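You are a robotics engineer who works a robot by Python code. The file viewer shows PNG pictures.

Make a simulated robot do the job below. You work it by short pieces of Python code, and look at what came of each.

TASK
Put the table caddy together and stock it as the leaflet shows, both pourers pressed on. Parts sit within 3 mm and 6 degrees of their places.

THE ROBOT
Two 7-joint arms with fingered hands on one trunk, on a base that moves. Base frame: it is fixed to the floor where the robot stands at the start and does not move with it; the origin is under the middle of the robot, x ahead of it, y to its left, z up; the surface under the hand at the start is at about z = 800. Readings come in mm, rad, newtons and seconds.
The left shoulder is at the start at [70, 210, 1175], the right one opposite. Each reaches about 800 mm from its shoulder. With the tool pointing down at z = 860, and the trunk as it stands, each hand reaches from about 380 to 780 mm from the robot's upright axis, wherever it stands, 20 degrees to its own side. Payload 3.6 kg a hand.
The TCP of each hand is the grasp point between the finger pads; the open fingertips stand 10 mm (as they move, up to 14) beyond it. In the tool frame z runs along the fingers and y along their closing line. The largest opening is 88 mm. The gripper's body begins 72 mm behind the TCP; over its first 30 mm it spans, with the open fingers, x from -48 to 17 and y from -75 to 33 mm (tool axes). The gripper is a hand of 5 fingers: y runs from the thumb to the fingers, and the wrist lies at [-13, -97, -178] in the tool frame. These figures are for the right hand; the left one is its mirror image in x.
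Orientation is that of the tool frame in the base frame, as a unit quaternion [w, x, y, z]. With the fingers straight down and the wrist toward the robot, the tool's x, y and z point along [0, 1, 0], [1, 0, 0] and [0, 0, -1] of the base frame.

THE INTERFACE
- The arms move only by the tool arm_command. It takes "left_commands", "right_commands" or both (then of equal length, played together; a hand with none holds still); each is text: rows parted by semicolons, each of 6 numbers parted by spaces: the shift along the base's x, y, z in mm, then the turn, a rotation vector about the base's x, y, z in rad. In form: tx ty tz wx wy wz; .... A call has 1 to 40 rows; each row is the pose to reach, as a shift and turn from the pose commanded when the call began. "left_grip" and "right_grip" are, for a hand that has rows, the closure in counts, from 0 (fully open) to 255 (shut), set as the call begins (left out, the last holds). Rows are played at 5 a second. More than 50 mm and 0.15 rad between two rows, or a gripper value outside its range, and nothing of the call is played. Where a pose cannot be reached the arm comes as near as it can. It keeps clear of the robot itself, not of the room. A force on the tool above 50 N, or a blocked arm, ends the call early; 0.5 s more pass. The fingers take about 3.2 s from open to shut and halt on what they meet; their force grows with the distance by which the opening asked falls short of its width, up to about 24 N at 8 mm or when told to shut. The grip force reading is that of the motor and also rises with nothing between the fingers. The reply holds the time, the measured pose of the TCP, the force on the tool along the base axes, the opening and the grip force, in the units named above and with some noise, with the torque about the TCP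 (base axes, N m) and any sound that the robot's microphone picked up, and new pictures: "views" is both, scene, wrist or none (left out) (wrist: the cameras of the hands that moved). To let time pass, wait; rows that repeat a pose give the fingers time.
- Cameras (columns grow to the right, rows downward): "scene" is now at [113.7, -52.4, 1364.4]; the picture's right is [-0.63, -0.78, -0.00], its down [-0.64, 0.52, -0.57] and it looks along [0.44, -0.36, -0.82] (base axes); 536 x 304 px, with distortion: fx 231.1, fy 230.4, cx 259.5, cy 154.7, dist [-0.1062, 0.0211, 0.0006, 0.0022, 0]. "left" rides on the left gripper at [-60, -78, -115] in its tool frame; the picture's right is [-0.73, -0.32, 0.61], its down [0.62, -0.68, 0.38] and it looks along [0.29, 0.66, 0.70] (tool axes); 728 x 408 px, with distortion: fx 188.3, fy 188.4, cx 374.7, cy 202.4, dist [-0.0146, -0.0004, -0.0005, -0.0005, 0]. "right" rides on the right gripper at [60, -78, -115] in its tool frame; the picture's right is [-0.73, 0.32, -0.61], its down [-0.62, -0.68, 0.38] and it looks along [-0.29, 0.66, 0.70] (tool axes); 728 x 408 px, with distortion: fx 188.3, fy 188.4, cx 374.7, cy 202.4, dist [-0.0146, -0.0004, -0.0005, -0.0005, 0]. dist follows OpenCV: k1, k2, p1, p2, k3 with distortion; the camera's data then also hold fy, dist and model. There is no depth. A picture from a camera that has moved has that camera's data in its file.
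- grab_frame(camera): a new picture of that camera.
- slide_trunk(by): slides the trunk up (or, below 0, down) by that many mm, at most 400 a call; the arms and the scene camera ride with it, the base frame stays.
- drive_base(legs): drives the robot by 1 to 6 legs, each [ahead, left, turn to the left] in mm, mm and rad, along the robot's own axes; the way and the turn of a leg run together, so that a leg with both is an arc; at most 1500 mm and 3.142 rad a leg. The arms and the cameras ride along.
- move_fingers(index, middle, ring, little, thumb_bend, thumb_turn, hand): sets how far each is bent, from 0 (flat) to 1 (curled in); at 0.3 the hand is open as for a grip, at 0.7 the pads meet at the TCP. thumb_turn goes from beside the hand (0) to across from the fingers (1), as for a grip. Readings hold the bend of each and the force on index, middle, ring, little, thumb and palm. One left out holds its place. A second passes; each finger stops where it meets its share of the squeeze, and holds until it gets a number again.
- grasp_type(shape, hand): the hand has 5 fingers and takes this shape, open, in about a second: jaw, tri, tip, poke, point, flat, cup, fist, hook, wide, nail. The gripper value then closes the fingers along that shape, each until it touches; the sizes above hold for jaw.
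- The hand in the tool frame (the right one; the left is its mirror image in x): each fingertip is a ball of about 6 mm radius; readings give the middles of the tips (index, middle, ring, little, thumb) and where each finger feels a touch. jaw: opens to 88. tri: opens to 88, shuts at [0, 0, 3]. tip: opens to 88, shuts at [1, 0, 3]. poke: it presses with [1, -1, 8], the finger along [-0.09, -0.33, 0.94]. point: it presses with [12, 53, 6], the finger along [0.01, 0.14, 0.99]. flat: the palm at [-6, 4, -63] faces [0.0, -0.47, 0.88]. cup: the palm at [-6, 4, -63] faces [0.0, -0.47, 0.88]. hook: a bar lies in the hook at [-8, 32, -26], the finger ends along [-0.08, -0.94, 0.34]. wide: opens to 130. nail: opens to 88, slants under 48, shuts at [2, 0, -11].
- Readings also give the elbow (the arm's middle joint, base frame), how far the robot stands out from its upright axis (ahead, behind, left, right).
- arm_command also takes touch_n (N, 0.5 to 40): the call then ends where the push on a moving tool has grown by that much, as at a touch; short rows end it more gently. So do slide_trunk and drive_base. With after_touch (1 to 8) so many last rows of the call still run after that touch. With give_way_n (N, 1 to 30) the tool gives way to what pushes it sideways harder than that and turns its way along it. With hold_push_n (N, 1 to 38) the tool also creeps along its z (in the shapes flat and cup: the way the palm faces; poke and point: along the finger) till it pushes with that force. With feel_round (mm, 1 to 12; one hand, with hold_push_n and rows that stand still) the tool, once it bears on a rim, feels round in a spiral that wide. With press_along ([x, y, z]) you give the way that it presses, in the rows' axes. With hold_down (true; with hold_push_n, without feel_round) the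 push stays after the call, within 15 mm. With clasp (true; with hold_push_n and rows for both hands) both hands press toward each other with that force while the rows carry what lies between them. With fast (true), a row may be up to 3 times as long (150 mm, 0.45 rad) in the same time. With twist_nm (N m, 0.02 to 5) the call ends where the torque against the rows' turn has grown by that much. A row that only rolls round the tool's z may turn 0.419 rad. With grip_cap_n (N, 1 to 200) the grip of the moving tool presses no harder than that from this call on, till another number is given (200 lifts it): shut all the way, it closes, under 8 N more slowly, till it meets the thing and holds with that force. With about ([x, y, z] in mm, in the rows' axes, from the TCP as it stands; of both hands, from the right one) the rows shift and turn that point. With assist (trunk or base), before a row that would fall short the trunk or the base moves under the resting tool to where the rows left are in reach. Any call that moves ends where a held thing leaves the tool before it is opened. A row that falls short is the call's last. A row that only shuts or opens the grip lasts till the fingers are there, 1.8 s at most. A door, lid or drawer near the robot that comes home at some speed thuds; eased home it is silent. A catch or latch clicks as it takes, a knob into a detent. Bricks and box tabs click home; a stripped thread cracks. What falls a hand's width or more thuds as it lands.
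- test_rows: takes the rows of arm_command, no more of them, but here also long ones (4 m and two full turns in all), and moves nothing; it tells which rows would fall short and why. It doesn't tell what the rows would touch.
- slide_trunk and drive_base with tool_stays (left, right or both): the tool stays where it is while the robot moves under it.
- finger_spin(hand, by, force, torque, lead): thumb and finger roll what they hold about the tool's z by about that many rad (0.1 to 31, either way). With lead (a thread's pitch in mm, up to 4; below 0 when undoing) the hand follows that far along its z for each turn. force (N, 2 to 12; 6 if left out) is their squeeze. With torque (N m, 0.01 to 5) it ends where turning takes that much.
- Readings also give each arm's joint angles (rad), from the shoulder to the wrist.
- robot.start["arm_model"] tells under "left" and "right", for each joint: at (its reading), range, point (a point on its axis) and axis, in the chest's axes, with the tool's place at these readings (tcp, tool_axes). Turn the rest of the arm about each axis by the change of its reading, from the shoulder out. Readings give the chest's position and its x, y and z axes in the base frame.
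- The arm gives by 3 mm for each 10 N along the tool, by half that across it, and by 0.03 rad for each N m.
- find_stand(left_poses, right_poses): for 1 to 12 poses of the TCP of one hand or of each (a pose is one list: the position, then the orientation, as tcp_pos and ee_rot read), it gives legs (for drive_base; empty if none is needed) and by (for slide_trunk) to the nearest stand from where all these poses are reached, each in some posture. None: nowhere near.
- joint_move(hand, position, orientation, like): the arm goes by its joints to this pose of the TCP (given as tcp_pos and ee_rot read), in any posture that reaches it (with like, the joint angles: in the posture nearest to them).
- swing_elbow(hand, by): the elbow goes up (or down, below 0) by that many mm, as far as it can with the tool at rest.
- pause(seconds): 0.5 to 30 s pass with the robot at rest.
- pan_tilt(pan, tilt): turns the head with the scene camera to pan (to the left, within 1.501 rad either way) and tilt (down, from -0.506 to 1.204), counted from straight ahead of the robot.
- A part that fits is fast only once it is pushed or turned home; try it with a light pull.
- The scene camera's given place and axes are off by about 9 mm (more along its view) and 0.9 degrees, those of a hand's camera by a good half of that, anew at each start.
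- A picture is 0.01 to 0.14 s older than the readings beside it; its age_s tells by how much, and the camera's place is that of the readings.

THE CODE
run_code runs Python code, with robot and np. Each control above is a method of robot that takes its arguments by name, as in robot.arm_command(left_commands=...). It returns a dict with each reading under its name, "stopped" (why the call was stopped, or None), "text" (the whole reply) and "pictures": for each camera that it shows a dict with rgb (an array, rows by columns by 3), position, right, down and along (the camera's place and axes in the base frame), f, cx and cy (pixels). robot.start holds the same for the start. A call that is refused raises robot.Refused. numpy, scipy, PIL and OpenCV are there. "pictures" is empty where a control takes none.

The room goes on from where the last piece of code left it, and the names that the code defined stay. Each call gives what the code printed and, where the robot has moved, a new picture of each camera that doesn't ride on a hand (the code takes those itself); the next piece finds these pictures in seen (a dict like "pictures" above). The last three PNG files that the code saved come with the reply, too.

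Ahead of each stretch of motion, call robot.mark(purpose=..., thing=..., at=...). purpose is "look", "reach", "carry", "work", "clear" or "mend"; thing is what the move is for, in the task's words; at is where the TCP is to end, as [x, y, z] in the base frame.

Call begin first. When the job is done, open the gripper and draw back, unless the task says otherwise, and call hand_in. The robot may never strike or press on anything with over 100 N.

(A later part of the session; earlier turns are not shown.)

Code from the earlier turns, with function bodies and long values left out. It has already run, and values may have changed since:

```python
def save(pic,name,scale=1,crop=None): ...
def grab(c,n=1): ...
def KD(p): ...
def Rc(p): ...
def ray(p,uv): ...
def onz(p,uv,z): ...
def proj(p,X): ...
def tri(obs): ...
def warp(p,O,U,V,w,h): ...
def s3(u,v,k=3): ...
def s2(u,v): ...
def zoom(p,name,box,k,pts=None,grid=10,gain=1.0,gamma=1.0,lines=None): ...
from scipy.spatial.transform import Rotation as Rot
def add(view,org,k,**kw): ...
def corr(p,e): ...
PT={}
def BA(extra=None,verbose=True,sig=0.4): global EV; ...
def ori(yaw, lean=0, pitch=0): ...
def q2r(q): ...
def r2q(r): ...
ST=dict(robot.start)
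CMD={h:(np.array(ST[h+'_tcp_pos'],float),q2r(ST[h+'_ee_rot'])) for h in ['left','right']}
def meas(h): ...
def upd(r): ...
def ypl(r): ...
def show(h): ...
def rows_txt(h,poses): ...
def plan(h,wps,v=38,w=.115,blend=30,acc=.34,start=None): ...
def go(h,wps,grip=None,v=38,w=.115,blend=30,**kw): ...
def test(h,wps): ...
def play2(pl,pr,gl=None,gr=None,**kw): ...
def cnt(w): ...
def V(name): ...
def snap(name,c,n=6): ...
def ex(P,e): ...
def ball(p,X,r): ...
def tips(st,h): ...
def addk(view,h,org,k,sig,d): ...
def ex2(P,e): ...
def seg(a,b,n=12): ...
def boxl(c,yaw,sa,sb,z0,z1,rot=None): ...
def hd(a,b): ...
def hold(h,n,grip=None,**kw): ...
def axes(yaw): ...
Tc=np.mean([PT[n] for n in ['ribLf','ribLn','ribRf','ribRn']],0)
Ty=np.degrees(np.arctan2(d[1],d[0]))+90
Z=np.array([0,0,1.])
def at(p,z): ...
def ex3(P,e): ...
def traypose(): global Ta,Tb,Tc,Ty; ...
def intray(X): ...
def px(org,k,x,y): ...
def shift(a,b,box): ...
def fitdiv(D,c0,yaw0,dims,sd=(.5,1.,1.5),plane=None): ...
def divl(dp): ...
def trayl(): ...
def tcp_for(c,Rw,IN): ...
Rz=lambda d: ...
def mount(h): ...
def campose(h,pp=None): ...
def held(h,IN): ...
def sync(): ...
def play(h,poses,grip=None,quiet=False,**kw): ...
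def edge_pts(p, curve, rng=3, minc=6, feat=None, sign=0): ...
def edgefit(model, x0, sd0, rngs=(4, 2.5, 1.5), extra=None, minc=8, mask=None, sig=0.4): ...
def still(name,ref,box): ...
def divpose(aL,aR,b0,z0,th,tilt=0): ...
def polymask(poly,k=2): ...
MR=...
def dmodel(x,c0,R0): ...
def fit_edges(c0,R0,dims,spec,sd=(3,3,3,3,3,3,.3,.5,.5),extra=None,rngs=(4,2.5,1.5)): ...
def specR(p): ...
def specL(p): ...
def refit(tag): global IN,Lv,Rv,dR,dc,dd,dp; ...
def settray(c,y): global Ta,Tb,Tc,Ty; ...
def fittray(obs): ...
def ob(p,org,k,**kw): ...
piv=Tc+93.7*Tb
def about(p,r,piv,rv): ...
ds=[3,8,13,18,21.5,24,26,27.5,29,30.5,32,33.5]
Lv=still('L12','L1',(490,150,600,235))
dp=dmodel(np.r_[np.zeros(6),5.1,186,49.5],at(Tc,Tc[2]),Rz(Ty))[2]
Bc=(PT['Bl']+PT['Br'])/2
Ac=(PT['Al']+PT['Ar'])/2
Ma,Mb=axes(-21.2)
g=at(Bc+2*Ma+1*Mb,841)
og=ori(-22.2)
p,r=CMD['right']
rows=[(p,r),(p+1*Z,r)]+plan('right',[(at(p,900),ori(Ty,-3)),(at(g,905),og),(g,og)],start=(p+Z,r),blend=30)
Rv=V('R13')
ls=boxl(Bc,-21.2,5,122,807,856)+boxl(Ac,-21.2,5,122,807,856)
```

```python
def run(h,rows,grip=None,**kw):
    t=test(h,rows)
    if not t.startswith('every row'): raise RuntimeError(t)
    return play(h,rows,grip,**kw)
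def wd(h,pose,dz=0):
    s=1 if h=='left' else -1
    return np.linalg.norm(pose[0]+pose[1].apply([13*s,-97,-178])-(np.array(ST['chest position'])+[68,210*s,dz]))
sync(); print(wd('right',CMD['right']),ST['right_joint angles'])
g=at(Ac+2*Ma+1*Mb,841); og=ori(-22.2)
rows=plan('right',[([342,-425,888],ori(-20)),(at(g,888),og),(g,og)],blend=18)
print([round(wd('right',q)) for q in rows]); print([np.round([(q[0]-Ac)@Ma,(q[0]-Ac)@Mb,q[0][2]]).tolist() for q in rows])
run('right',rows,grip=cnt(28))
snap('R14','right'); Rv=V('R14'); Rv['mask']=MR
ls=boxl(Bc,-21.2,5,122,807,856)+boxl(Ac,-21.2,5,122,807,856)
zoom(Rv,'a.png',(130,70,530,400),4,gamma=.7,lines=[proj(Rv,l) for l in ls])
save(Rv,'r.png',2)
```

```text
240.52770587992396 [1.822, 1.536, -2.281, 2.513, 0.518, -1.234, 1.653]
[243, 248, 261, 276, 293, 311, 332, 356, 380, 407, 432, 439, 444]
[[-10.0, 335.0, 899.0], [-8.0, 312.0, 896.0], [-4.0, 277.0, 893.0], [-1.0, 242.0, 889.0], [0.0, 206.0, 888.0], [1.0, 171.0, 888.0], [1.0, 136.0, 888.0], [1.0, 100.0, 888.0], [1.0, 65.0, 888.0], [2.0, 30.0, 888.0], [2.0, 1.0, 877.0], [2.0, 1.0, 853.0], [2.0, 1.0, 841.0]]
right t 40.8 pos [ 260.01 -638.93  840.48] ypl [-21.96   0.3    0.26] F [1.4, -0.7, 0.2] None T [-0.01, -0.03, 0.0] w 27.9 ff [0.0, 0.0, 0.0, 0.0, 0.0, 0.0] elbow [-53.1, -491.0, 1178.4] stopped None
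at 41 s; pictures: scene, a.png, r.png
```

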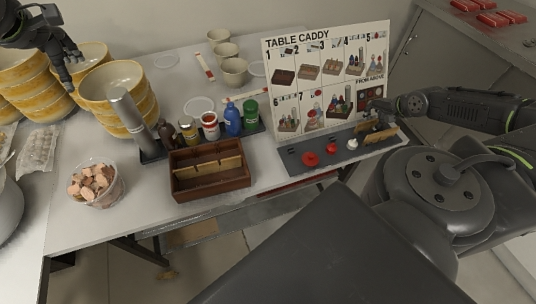

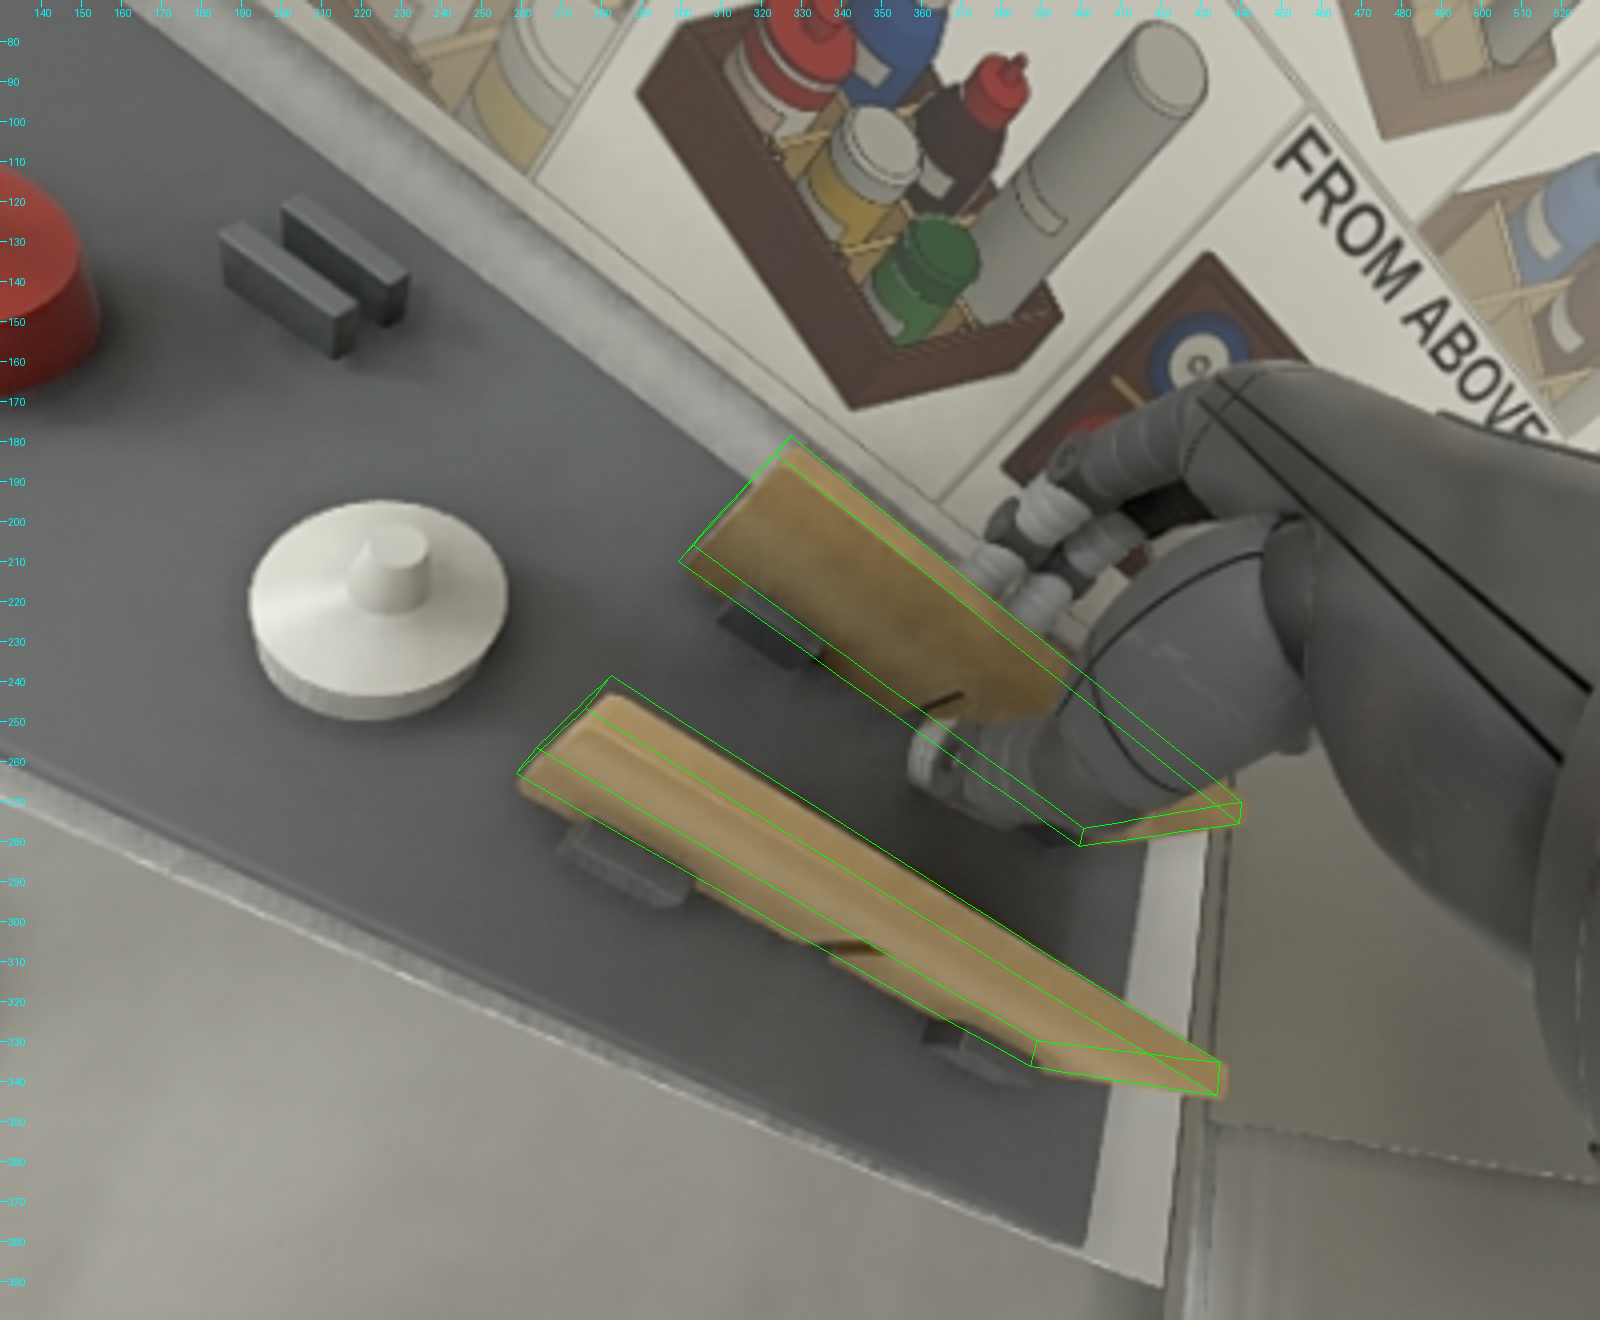

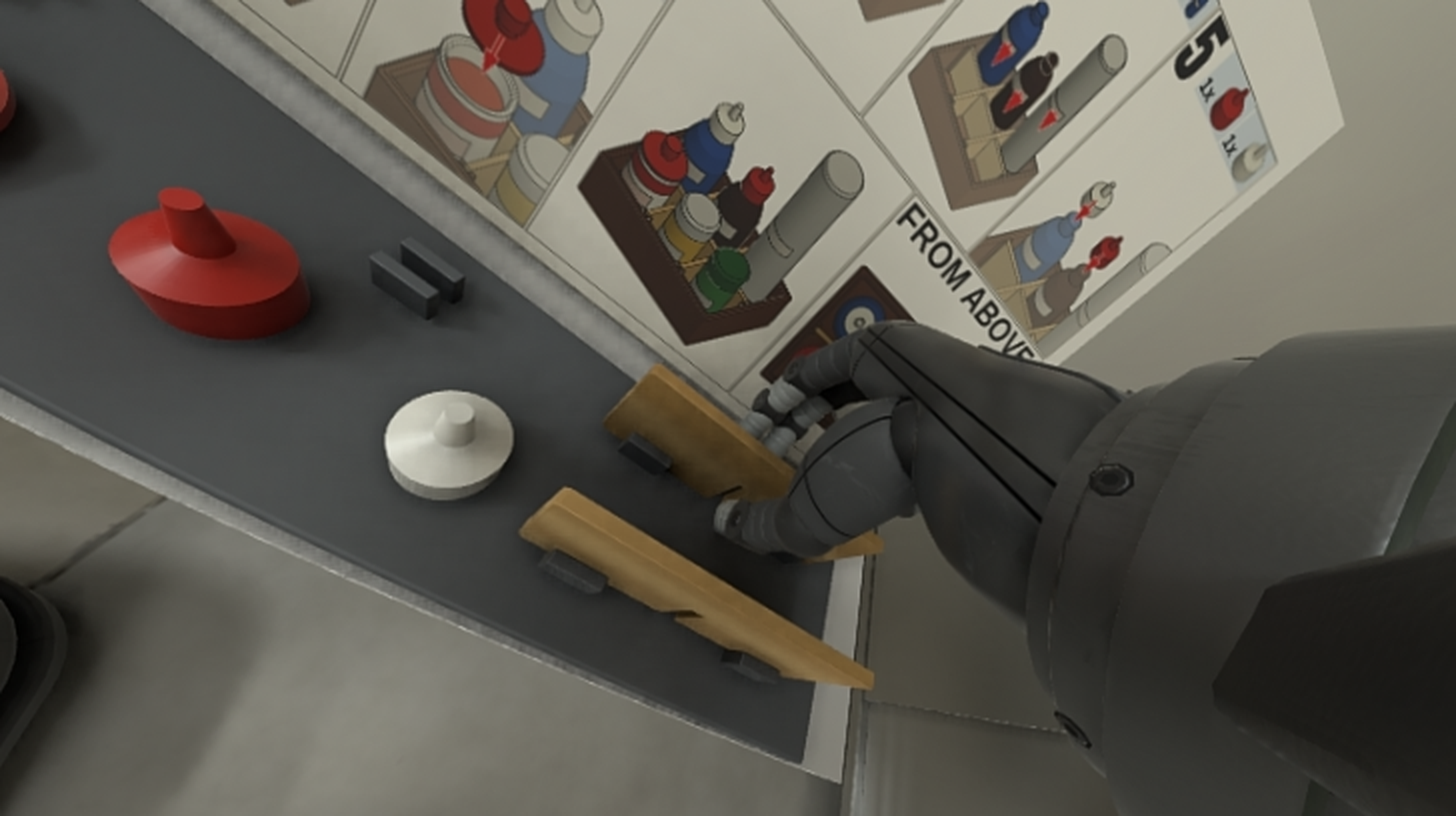

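```python
sync(); p,r=CMD['right']
g=at(Ac+1.7*Ma+23*Mb,841)
robot.mark(purpose='reach',thing='short divider',at=list(map(float,g)))
play('right',[(p+(g-p)*.6,og),(g,og)],grip=cnt(18),quiet=True)
hold('right',1,255); print(ST['right_fingertips'],ST['right_touch'])
snap('R15','right'); Rv=V('R15'); Rv['mask']=MR
zoom(Rv,'a.png',(230,130,530,380),5,gamma=.7,lines=[proj(Rv,l) for l in ls])
sync(); p,r=CMD['right']
o2=ori(Ty+90-1.5,0,2)
tg=at(Tc+32.1*Tb,900)-o2.apply([-24,-2.5,0])
rows=plan('right',[(at(p,898),r),([325,-450,903],ori(12)),(at(tg,908)-25*Tb,o2),(tg,o2)],blend=14)
print(len(rows),test('right',rows)); print([round(wd('right',q)) for q in rows])
LB=PT['matFL']@Ma+18
print([(round(max((q[0]+q[1].apply([x,-2,35]))@Ma for x in (39,-85))-LB-(q[0][2]-35-802)*.52),round(q[0][2])) for q in rows])
print([(PT[n]@Ma-LB,PT[n][2]) for n in ['lTL','lTR','lBR']])
```

```text
right t 44.1 pos [ 268.61 -619.02  840.47] ypl [-22.49   0.09  -0.25] F [-0.1, 0.4, 0.1] [-0.52, -0.03, -0.02] T [-0.03, -0.01, 0.0] w 0.0 ff [11.1, 12.1, 0.0, 0.1, 23.4, 0.1] elbow [-50.7, -491.2, 1183.6] stopped None
[[8.4, 5.4, 2.8], [-7.9, 4.7, 3.6], [-20.4, -6.3, -51.6], [-29.7, -7.1, -56.4], [0.2, -5.9, 1.7]] [[7.2, 2.3, 3.1], [-7.1, 2.3, 3.1], None, None, [0.1, -3.3, 2.9]]
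19 every row is in reach
right fingertips at the last pose, as now bent (base frame): [[433.0, -104.0, 897.0], [446.0, -110.0, 896.0], [454.0, -128.0, 951.0], [462.0, -133.0, 956.0], [435.0, -117.0, 898.0]]
[422, 415, 400, 384, 369, 355, 342, 331, 319, 310, 303, 299, 299, 303, 311, 322, 337, 348, 353]
[(-50, 853), (-62, 877), (-72, 898), (-65, 899), (-58, 900), (-51, 901), (-44, 902), (-38, 903), (-33, 904), (-29, 904), (-25, 905), (-22, 905), (-20, 906), (-18, 906), (-18, 907), (-18, 907), (-18, 908), (-16, 904), (-14, 900)]
[(np.float64(151.60884141731856), np.float64(1063.3463408781965)), (np.float64(162.5895701027024), np.float64(1062.997808733359)), (np.float64(13.047622590577362), np.float64(801.7281542795009))]
at 44 s; pictures: scene, a.png
```

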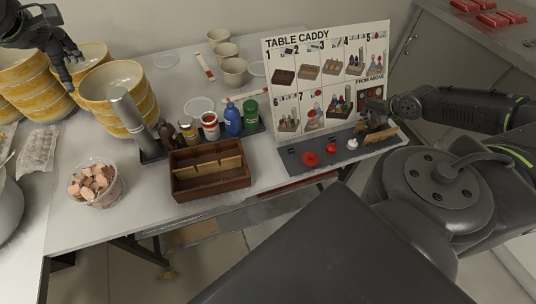

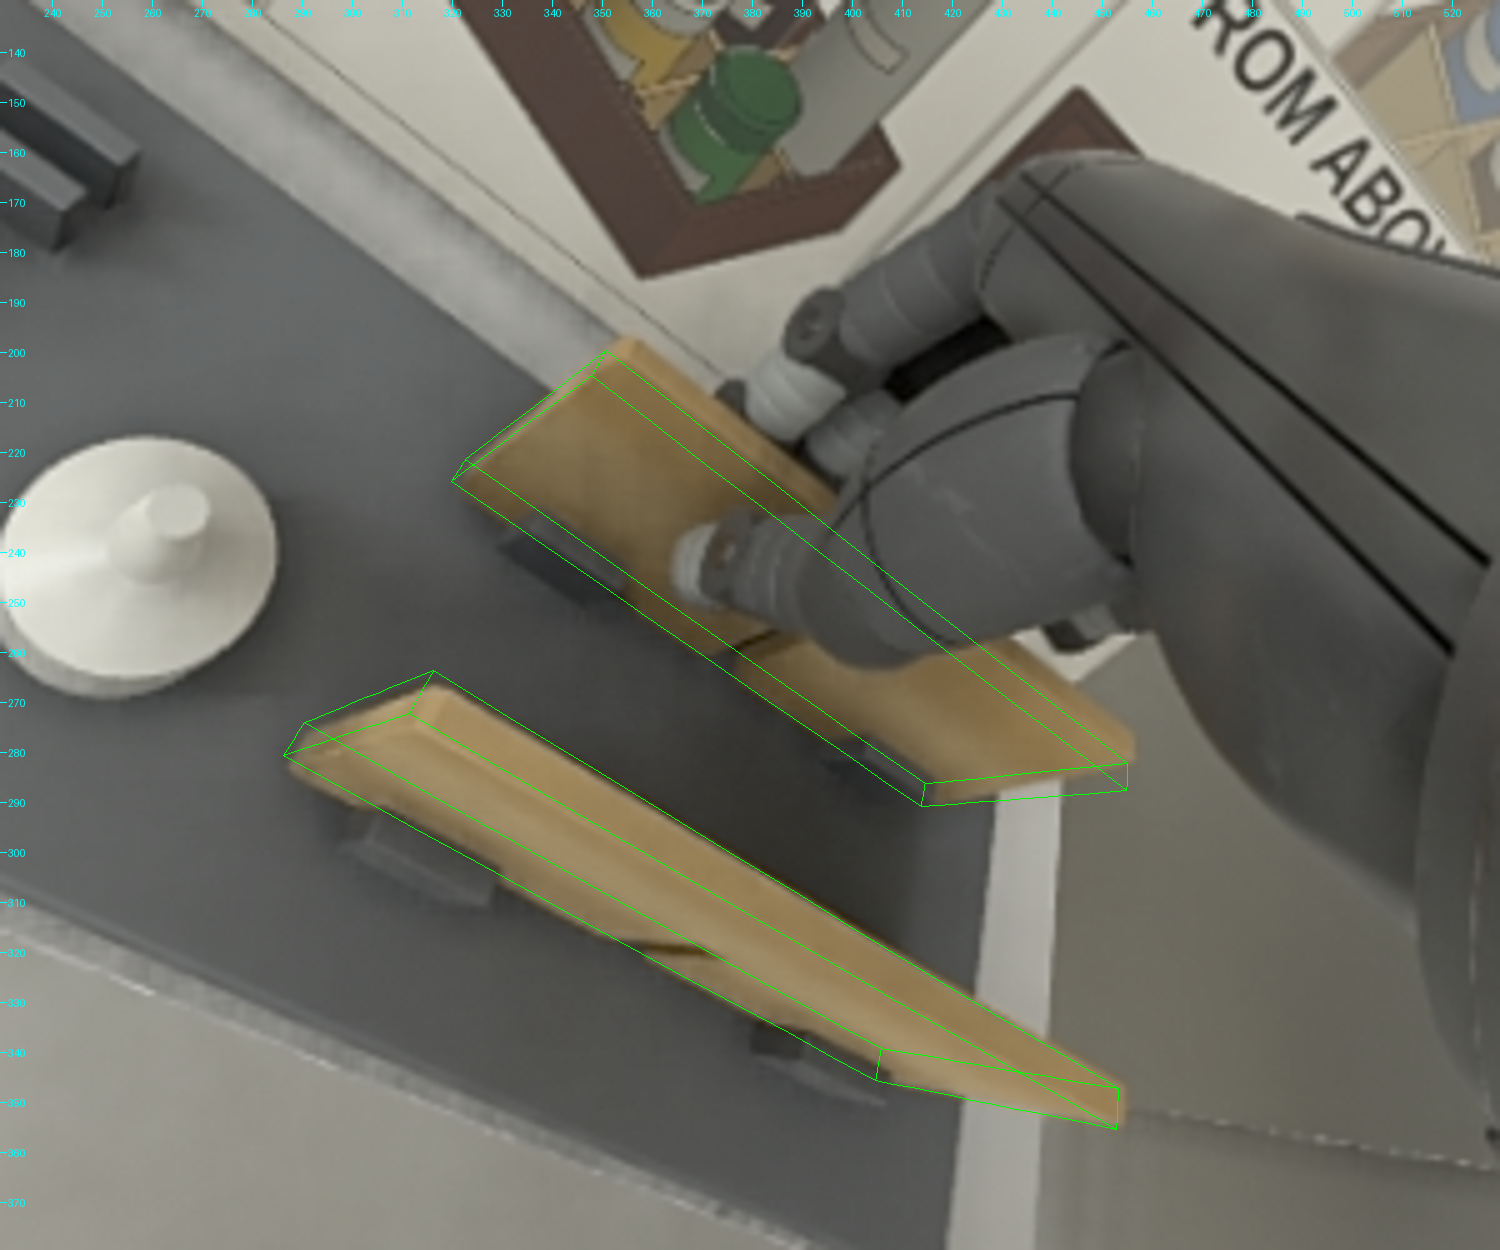

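```python
o2=ori(Ty+90-1.5,0,4.5)
tg=at(Tc+32.1*Tb,899)-o2.apply([-24,-1,0])
rows=plan('right',[(at(p,898),r),([325,-450,903],ori(12)),(at(tg,908)-25*Tb,o2),(tg,o2)],blend=14)
robot.mark(purpose='carry',thing='short divider',at=list(map(float,at(tg,841))))
run('right',rows)
def look(tag):
    global Rv,Lv,Sv
    snap('R'+tag,'right'); snap('L'+tag,'left'); snap('S'+tag,'scene')
    Lv=still('L'+tag,'L1',(420,190,530,290)); Rv=V('R'+tag); Rv['mask']=MR
    Sv=still('S'+tag,'S0',(50,150,150,230))
look('16'); print(ST['right_fingertips'],ST['right_touch'])
zoom(Rv,'a.png',(200,120,520,408),5,gamma=.7,lines=[proj(Rv,l) for l in trayl()])
zoom(Lv,'b.png',(525,170,728,390),5,gamma=.7,lines=[proj(Lv,l) for l in trayl()])
zoom(Sv,'c.png',(155,115,265,210),12,gamma=.6,lines=[proj(Sv,l) for l in trayl()])
```

```text
right t 48.5 pos [ 439.57 -111.67  899.06] ypl [65.29 -0.04  4.53] F [0.7, -0.5, 0.0] None T [0.01, 0.0, 0.03] w 0.0 ff [12.2, 11.4, 0.1, 0.1, 23.3, 0.1] elbow [249.3, -458.8, 1139.4] stopped None
[[8.4, 5.4, 2.8], [-8.3, 5.0, 2.9], [-21.1, -3.0, -55.0], [-31.1, -4.9, -59.2], [0.2, -5.9, 1.7]] [[8.5, 1.6, 2.6], [-8.0, 2.5, 3.3], None, None, [0.7, -3.1, 2.9]]
at 48 s; pictures: scene, a.png, b.png, c.png
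```

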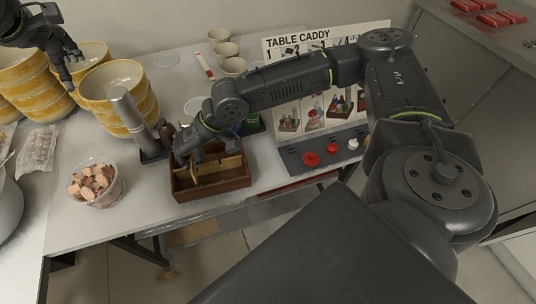

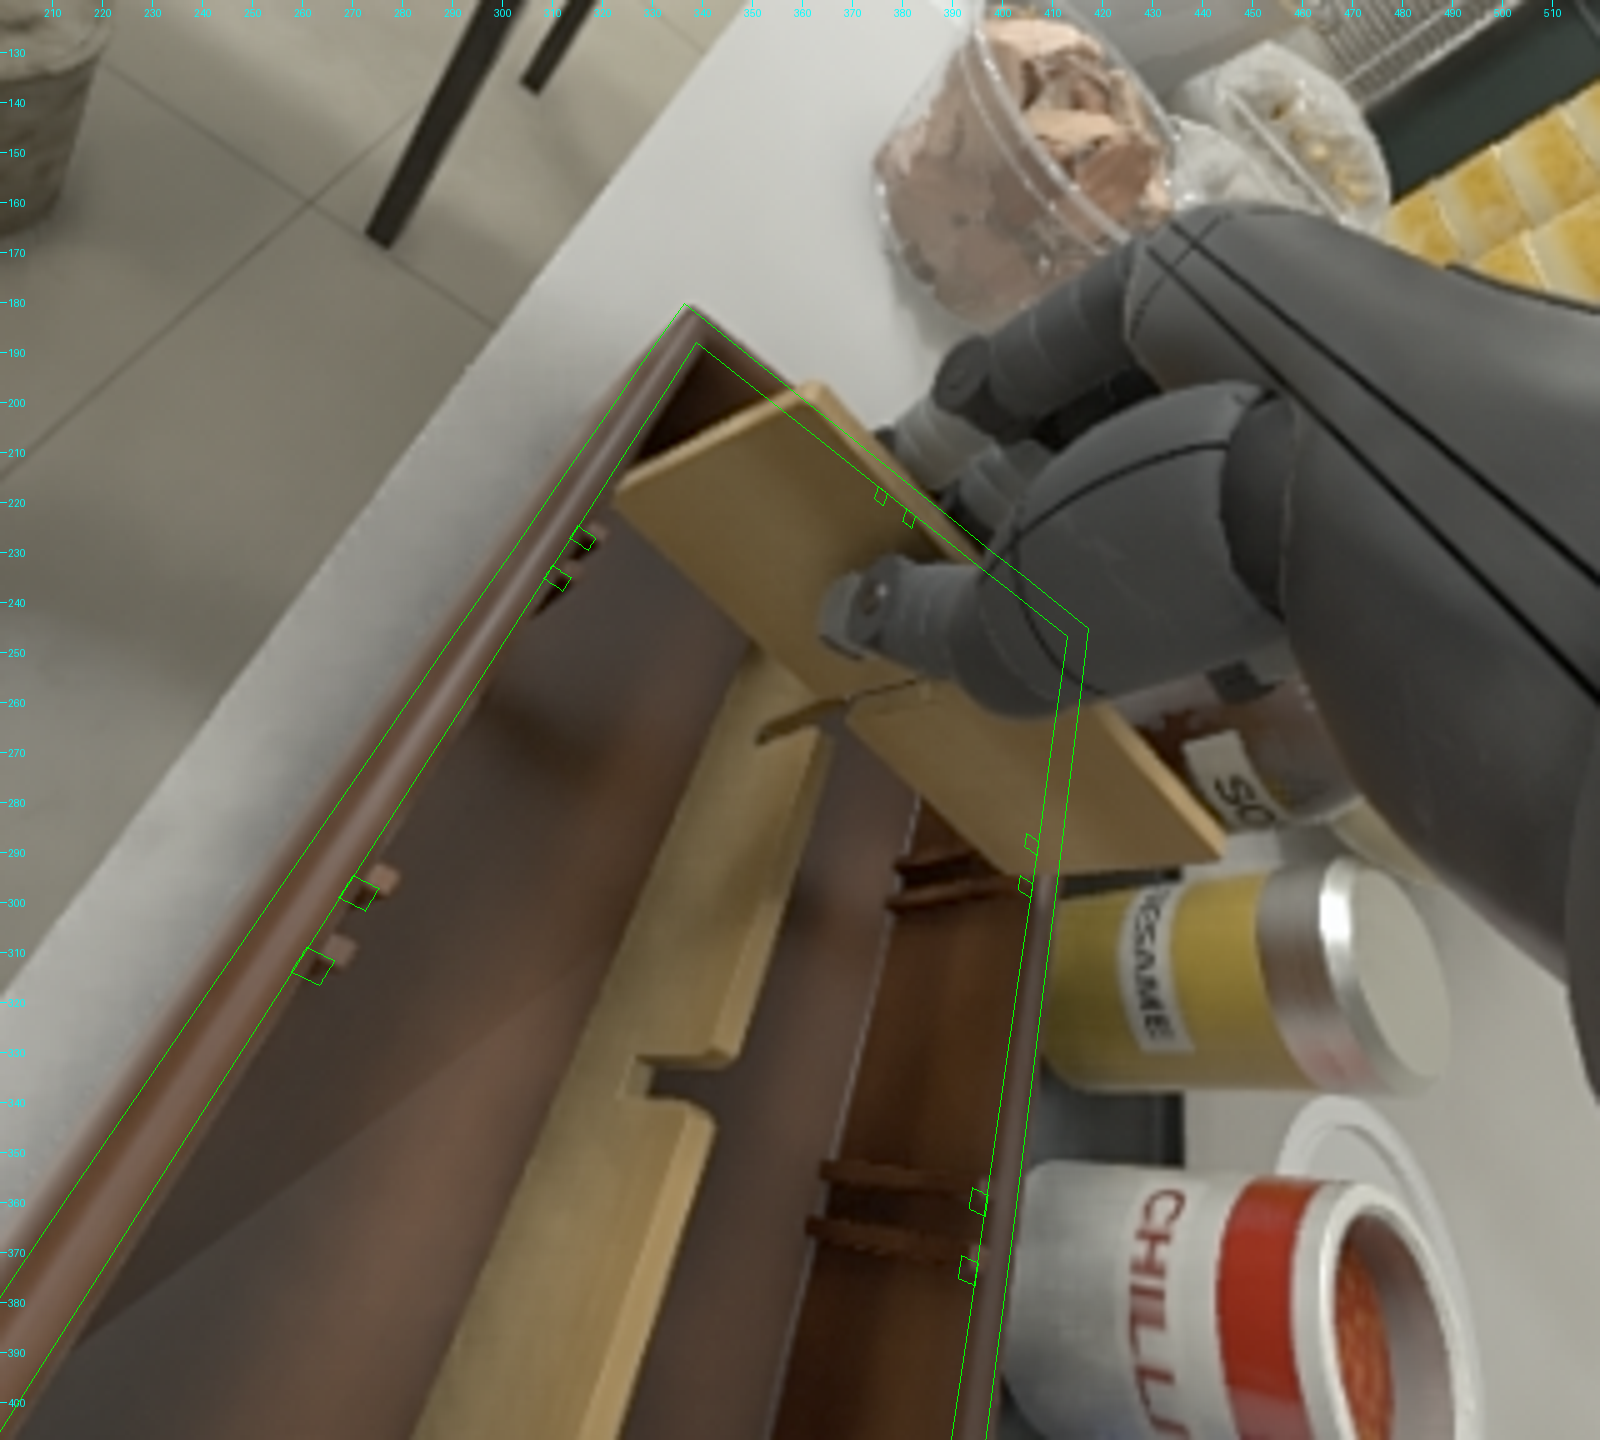

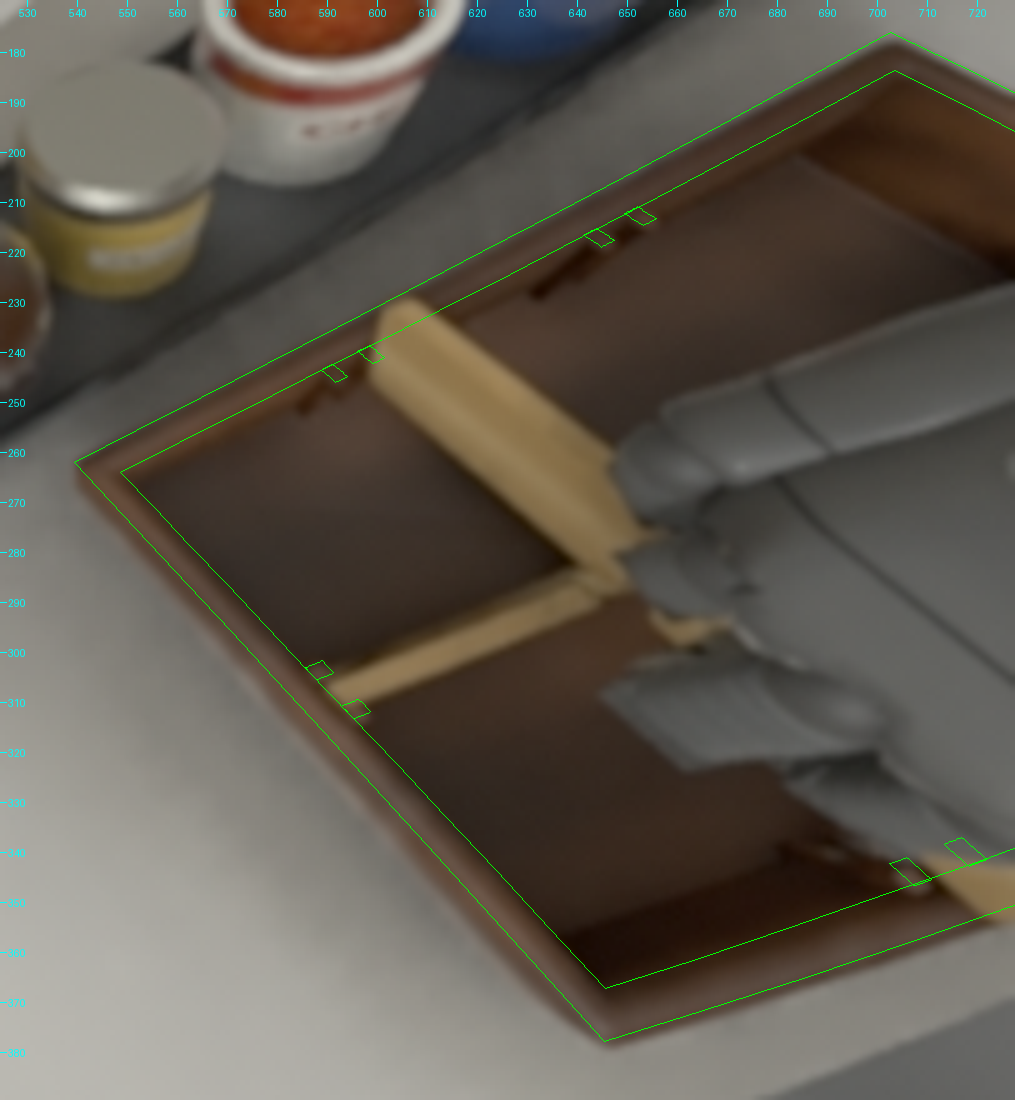

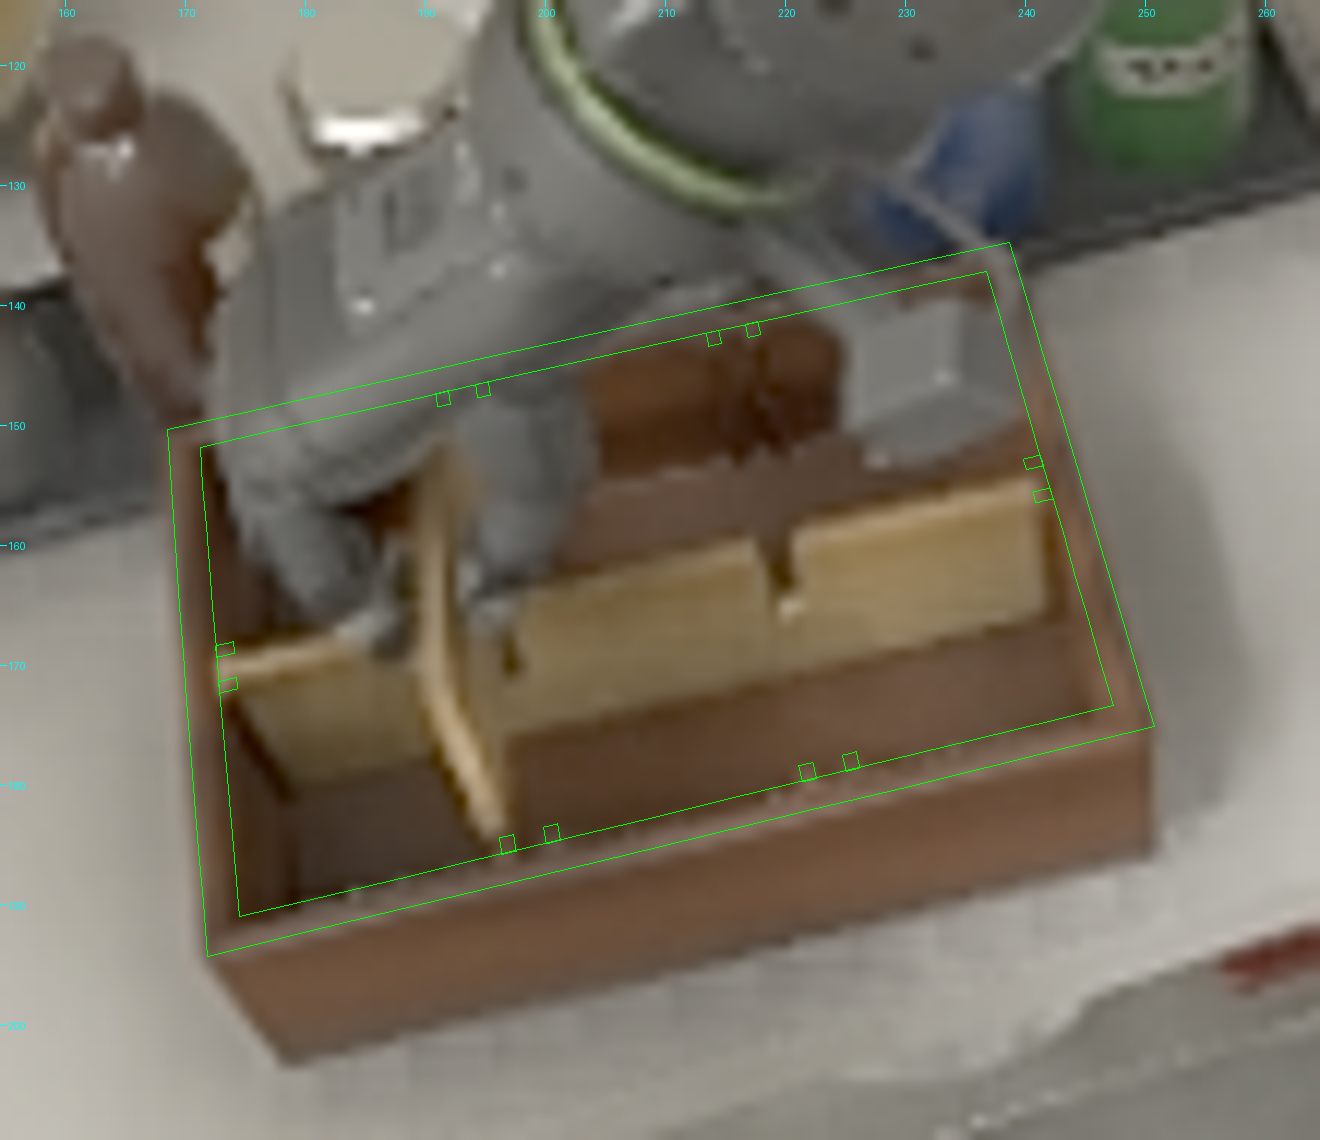

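```python
zoom(V('R13'),'a.png',(0,10,340,290),4.5,gamma=.6)
zoom(Rv,'b.png',(250,170,460,390),7,gamma=.55)
zoom(Lv,'c.png',(525,170,728,390),7,gamma=.55)
```

```text
at 48 s; pictures: a.png, b.png, c.png
```

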